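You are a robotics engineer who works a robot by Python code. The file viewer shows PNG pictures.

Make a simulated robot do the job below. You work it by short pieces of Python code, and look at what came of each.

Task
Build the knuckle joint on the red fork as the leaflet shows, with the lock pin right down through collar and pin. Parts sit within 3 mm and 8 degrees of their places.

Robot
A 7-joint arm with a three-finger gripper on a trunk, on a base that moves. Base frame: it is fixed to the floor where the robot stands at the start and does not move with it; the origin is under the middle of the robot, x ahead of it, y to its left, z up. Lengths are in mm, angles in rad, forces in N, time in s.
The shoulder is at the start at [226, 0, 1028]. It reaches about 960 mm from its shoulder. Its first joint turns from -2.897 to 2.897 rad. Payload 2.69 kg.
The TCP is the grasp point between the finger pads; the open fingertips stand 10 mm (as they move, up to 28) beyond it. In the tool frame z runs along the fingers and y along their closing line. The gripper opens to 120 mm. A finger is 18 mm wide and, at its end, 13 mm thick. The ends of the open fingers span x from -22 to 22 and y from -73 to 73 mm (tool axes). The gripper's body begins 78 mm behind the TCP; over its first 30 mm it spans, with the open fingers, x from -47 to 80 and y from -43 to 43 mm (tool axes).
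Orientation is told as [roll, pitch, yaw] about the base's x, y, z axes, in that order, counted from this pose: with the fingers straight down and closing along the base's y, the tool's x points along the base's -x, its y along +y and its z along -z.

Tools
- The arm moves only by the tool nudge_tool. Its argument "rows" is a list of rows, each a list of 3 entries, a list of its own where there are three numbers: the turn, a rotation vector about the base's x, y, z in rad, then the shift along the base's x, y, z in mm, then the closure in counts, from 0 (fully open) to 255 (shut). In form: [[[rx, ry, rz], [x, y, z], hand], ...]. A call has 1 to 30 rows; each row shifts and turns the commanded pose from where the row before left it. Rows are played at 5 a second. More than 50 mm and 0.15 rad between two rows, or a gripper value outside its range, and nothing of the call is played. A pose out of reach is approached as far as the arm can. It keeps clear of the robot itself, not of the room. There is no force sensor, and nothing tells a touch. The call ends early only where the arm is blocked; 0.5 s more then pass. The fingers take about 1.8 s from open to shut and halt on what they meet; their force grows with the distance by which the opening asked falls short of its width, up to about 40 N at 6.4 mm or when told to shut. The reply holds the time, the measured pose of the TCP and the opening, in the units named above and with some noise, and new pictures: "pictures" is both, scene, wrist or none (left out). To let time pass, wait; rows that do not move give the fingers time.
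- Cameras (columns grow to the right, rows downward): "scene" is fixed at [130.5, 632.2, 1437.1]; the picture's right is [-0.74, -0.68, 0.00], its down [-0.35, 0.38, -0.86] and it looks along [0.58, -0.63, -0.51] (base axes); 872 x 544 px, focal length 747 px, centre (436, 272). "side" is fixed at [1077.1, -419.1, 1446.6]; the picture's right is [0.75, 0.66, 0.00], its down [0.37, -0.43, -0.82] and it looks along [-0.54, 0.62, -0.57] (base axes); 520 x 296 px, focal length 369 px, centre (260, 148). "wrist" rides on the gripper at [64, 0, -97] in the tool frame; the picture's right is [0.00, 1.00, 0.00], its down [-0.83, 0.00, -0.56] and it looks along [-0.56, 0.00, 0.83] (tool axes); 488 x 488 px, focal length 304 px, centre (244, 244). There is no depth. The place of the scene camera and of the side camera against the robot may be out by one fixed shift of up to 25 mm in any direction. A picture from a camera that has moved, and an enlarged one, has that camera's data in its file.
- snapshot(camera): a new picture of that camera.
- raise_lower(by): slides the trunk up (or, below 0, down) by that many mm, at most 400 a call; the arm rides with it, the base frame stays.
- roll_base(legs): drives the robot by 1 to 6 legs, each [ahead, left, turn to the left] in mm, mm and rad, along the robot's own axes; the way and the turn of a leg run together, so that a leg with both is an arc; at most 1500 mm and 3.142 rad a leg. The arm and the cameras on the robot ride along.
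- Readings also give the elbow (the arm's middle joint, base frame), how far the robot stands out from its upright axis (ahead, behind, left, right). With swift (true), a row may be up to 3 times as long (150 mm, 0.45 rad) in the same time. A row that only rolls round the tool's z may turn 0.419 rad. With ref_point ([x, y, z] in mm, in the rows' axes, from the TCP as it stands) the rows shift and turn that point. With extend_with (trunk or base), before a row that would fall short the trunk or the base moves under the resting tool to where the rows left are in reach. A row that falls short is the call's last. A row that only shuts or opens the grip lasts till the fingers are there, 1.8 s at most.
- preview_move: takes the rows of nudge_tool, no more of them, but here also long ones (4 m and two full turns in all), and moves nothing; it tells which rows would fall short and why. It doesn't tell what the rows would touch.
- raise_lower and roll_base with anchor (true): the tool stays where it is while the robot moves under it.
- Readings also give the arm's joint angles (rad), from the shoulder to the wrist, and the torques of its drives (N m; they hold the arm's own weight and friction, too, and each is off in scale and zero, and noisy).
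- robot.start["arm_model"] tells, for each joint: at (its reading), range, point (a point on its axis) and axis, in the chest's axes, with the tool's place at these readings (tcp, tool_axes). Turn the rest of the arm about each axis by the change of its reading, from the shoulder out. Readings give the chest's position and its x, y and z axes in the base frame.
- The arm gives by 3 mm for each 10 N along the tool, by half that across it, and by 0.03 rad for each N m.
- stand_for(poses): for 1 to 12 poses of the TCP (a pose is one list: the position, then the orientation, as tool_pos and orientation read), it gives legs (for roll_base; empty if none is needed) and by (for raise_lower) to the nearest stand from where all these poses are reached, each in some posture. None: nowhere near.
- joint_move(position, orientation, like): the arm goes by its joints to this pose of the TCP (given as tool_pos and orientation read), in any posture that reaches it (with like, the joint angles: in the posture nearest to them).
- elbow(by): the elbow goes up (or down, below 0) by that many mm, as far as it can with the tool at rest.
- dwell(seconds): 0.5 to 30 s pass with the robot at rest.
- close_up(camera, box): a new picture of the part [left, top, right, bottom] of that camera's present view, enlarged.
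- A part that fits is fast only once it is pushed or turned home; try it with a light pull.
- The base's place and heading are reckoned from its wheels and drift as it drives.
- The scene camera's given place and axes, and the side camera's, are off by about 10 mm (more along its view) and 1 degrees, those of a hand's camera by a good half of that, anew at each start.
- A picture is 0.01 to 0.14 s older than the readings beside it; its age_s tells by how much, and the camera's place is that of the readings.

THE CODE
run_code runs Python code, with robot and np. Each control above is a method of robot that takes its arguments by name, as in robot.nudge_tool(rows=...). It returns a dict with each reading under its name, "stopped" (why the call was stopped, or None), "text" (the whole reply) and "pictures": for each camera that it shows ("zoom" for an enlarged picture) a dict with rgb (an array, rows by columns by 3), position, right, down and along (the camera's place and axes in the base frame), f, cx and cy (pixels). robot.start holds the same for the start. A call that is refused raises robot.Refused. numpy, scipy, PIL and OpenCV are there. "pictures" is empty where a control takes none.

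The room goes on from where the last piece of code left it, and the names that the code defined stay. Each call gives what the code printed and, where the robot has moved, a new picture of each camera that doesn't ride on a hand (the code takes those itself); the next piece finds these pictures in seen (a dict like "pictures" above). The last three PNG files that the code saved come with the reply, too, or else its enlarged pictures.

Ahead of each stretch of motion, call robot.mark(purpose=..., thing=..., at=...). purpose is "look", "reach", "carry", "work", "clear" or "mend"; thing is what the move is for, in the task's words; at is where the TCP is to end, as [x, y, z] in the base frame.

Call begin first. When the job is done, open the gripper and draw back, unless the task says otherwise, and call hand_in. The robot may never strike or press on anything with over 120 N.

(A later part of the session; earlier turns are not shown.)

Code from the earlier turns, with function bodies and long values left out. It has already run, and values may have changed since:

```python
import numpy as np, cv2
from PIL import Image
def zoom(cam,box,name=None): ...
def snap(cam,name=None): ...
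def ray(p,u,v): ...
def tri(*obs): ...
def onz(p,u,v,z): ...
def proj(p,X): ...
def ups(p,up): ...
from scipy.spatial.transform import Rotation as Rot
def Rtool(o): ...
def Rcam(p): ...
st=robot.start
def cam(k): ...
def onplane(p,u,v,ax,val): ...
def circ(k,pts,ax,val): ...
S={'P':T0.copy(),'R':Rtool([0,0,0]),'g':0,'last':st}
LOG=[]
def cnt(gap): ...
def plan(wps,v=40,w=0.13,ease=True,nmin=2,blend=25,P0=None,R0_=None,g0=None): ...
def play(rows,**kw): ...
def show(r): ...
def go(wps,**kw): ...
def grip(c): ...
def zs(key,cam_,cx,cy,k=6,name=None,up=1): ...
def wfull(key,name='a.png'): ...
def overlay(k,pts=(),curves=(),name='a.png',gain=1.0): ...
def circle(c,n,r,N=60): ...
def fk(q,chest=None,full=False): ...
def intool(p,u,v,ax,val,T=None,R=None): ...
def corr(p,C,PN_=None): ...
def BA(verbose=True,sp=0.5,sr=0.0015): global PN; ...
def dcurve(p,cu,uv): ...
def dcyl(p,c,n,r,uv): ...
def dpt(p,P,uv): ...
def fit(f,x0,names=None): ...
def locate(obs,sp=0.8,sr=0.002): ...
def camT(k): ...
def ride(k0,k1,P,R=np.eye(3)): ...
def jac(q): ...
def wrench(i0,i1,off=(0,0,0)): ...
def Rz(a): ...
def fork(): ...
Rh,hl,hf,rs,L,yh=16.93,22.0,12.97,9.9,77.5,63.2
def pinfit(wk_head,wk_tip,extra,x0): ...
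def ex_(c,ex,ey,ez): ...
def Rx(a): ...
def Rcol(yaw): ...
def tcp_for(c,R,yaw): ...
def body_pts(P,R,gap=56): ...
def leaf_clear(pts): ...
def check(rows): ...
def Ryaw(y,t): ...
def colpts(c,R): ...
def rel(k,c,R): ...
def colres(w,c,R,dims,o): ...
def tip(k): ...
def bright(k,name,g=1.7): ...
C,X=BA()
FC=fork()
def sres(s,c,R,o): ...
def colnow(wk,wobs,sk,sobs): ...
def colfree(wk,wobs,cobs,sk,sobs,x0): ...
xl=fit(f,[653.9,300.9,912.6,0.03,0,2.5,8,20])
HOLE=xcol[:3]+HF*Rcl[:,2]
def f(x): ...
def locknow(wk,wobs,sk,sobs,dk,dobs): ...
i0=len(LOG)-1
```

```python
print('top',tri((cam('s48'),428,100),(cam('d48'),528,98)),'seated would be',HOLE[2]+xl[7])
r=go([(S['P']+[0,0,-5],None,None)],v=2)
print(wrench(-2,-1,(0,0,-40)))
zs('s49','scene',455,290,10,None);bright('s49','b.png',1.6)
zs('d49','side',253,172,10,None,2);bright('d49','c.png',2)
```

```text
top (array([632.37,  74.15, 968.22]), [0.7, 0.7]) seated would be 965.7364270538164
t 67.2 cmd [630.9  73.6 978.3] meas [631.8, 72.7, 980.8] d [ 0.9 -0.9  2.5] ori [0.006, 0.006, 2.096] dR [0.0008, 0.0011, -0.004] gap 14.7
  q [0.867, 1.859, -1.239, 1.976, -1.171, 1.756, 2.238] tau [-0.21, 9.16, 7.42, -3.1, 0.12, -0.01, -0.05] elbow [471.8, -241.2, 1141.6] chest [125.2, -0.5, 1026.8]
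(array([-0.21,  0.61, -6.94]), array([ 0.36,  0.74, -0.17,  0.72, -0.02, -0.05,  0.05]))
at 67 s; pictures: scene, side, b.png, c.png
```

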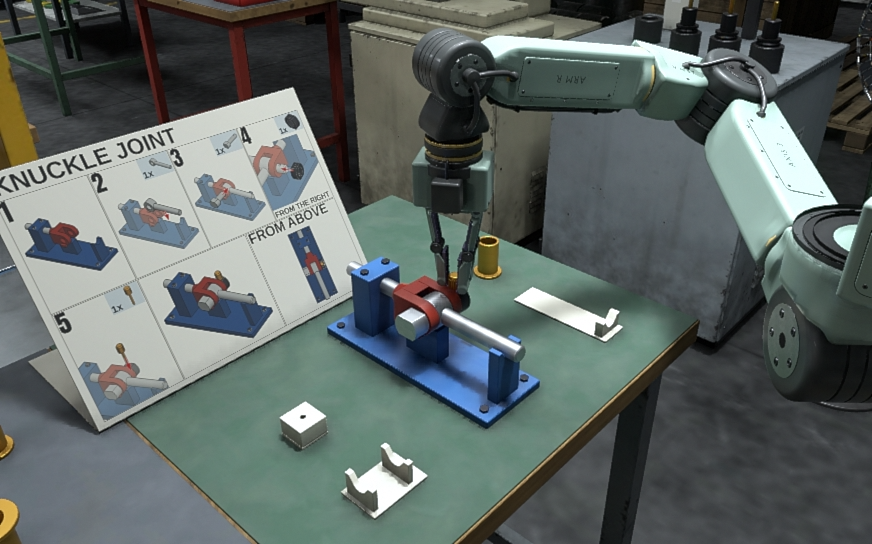

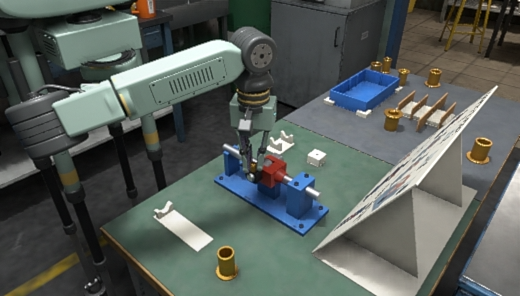

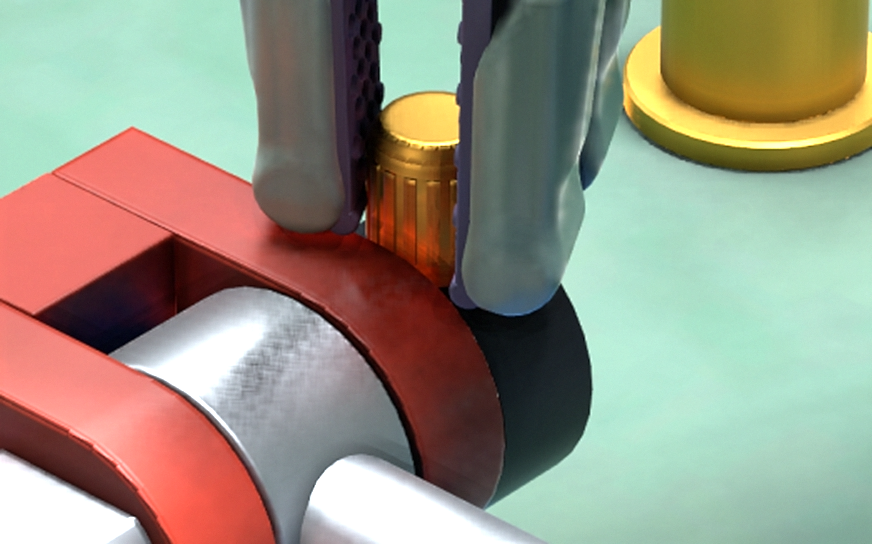

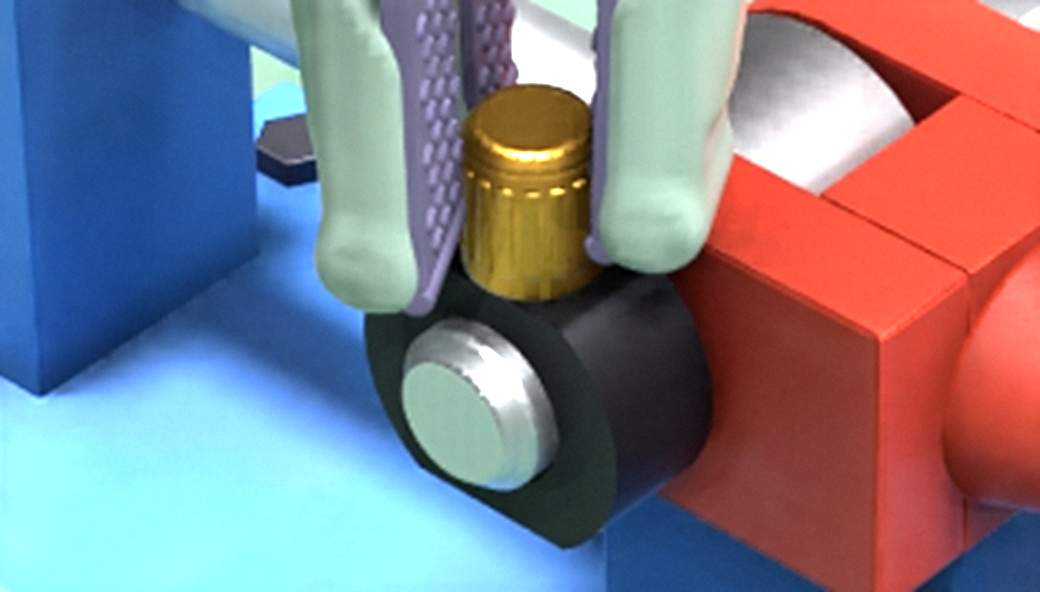

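```python
print('top',tri((cam('s49'),426,117),(cam('d49'),531,115)))
g=cnt(9)
r=play([[[0,0,0],[0,0,-2.5],g],[[0,0,0],[0,0,0],g],[[0,0,0],[0,0,0],g],[[0,0,0],[0,0,3.2],g],[[0,0,0],[0,0,3.2],g]])
print(wrench(-3,-1,(0,0,-40)))
zs('d50','side',253,172,10,None,2);bright('d50','c.png',2)
```

```text
top (array([632.51,  74.38, 965.87]), [0.7, 0.7])
t 68.5 cmd [630.9  73.6 982.2] meas [632.0, 73.8, 982.1] d [ 1.1  0.2 -0.1] ori [0.01, 0.005, 2.096] dR [-0.0004, 0.0051, -0.004] gap 14.7
  q [0.864, 1.852, -1.229, 1.97, -1.171, 1.77, 2.239] tau [0.02, 9.76, 10.22, -5.07, 0.01, 0.11, -0.09] elbow [472.0, -236.3, 1139.2] chest [125.7, 1.0, 1025.5]
(array([0.19, 0.16, 0.59]), array([ 0.38, -0.26,  0.12, -0.12,  0.02, -0.02,  0.01]))
at 69 s; pictures: scene, side, c.png
```

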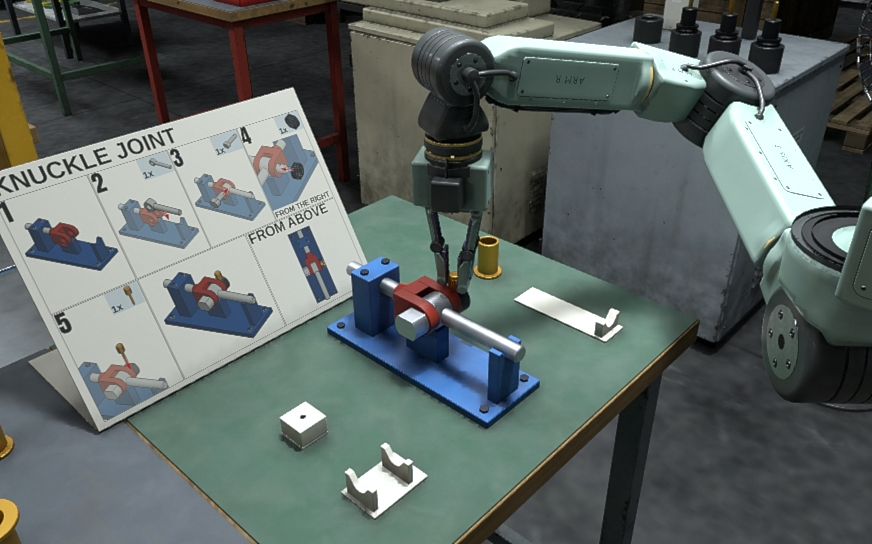

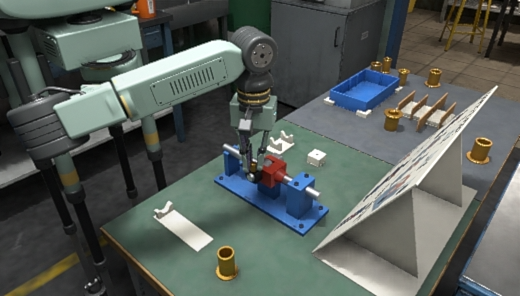

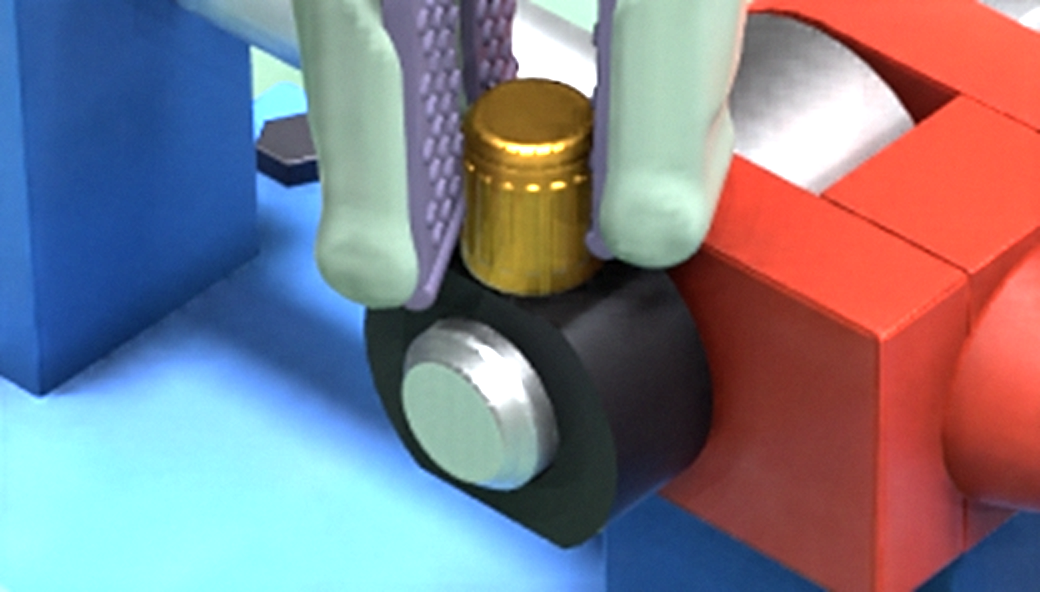

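```python
r=play([[[0,0,0],[0,-0.1,-1.7],g],[[0,0,0],[0,0,0],g]])
P0=S['P'].copy()
robot.mark(purpose='clear',thing='lock pin',at=list(P0+[-40,-60,95]))
rows=[[[0,0,0],[0,0,0.6],cnt(26)]]+plan([(P0+[0,0,30],None,cnt(40)),(P0+[-40,-60,95],None,0)],v=22,blend=10,P0=P0+[0,0,0.6],g0=cnt(26))+[[[0,0,0],[0,0,0],0]]
r=play(rows)
zs('s50','scene',440,310,6,'a.png')
zs('d51','side',262,170,7,None,2);bright('d51','b.png',1.6)
wfull('yz','c.png')
```

```text
t 69.0 cmd [630.9  73.5 980.5] meas [633.1, 74.0, 980.9] d [2.2 0.5 0.4] ori [0.009, 0.005, 2.096] dR [0.0001, 0.0042, -0.004] gap 14.7
  q [0.864, 1.852, -1.232, 1.972, -1.173, 1.766, 2.239] tau [0.18, 9.35, 9.15, -4.03, -0.05, -0.02, -0.03] elbow [472.0, -236.3, 1139.2] chest [125.6, 1.0, 1025.8]
t 71.8 cmd [ 590.9   13.5 1075.5] meas [591.8, 13.5, 1075.2] d [ 0.9  0.  -0.3] ori [0.003, 0.004, 2.099] dR [0.004, -0.0004, -0.001] gap 119.7
  q [1.051, 1.941, -1.011, 1.95, -0.991, 1.906, 2.152] tau [-0.08, 9.41, 8.83, -6.01, -0.03, 0.03, 0.01] elbow [416.7, -270.2, 1178.6] chest [125.6, -0.6, 1027.8]
at 72 s; pictures: scene, side, a.png, b.png, c.png
```

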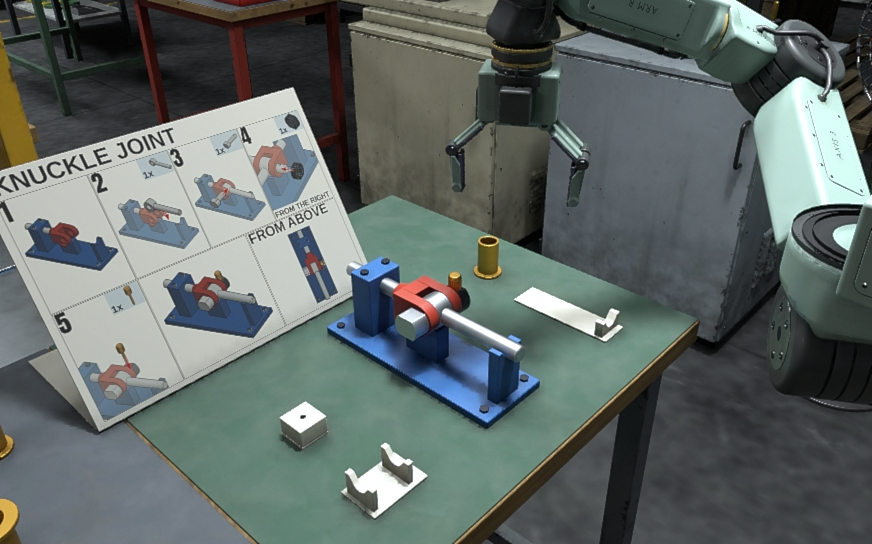

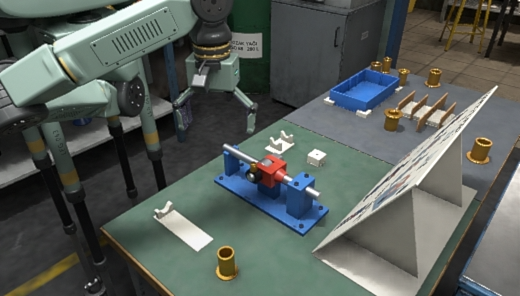

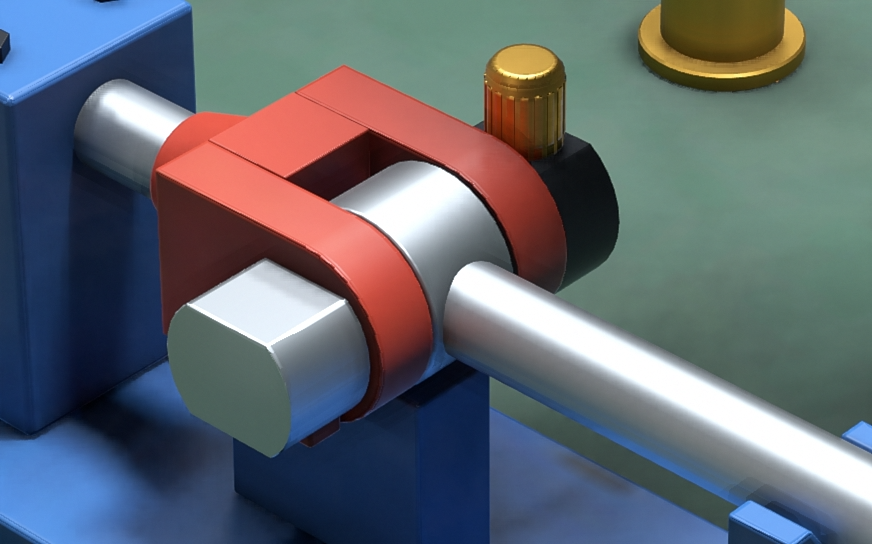

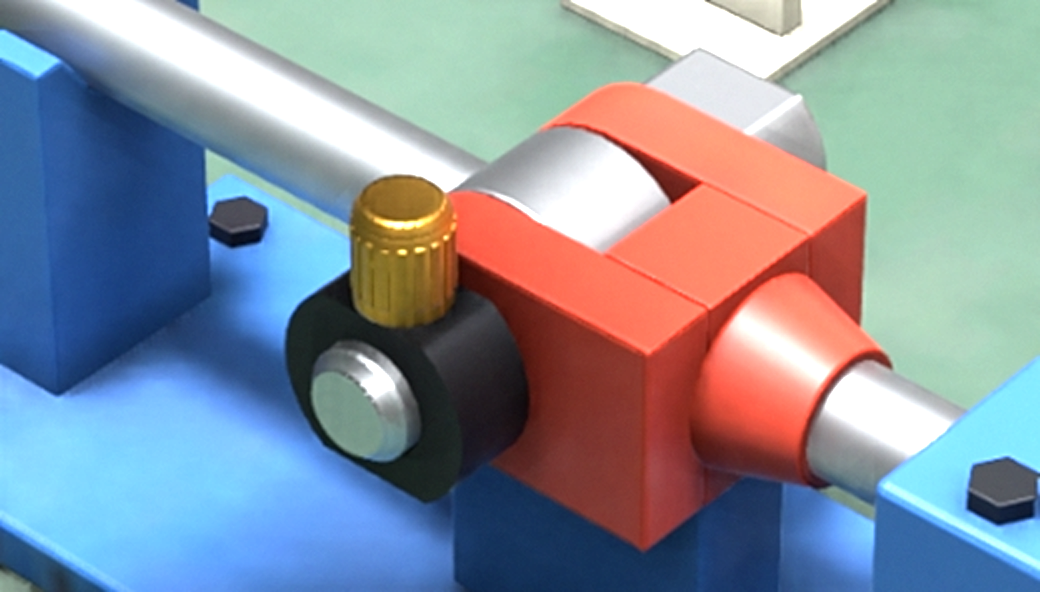

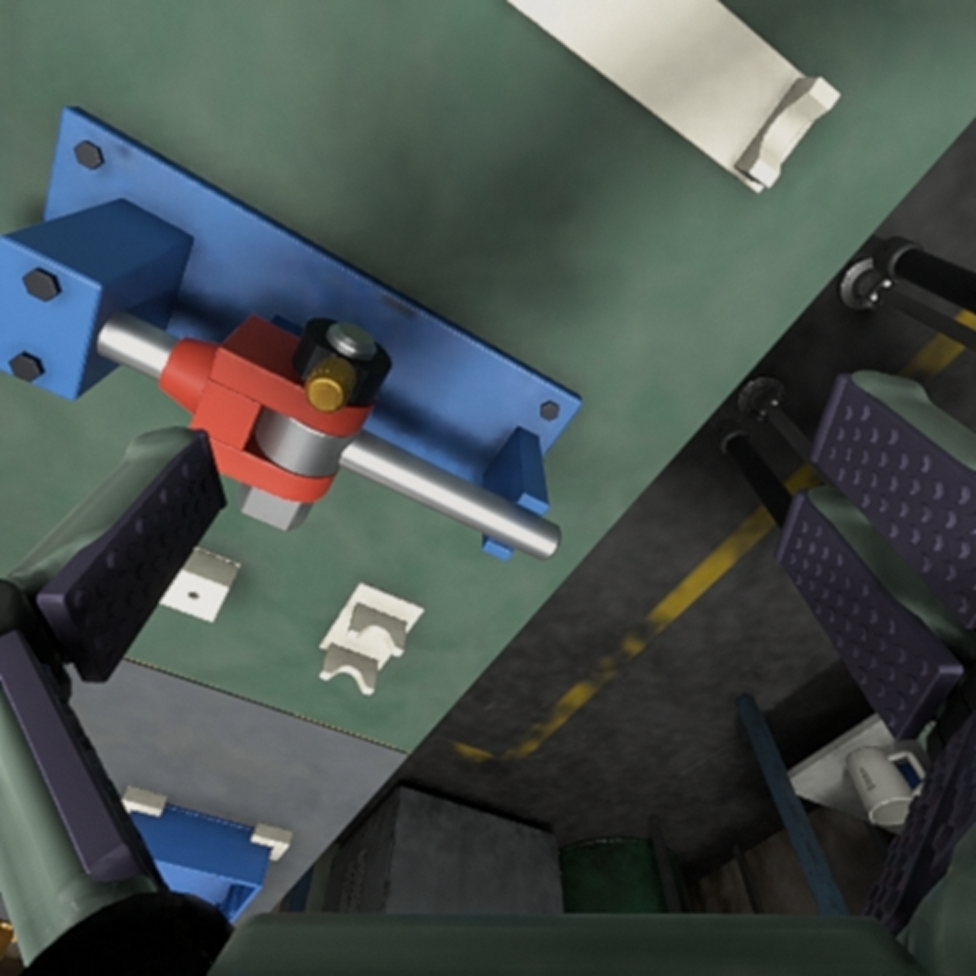

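```python
top=tri((cam('s50'),524,62),(cam('d51'),402,197));print('knob top',top,'seated',HOLE[2]+xl[7])
print('pin tip',onplane(cam('d51'),346,414,0,FC[0]),'home y',X['F1'][1]-L)
a0=st['pictures']['scene']['rgb'].astype(float);a1=snap('scene')['rgb'].astype(float)
d=np.abs(cv2.GaussianBlur(a0,(5,5),0)-cv2.GaussianBlur(a1,(5,5),0)).max(2)
Image.fromarray(np.clip(d*4,0,255).astype(np.uint8)).save('a.png')
```

```text
knob top (array([631.87,  74.53, 965.5 ]), [0.2, 0.2]) seated 965.7364270538164
pin tip [632.39  59.88 931.54] home y 60.13046268888243
at 72 s; pictures: a.png
```

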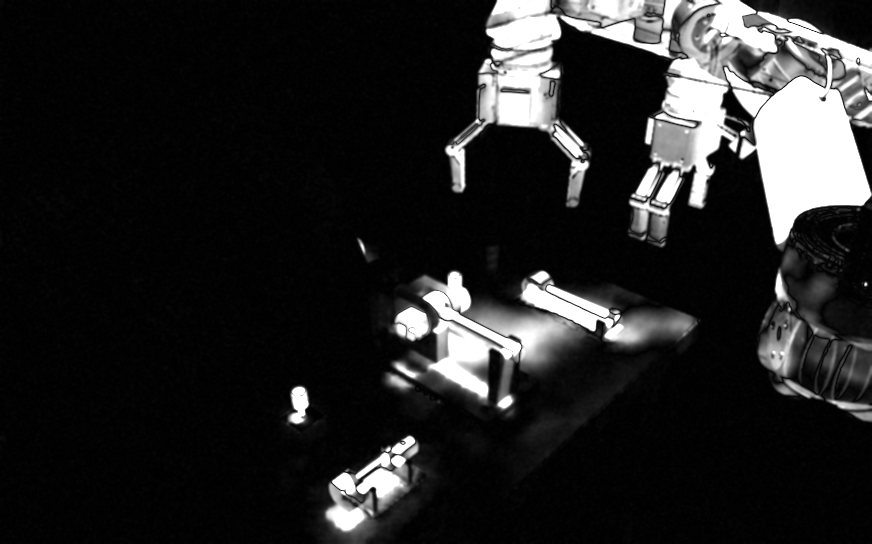

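Request:
hand_in()

```text
Handed in.
```

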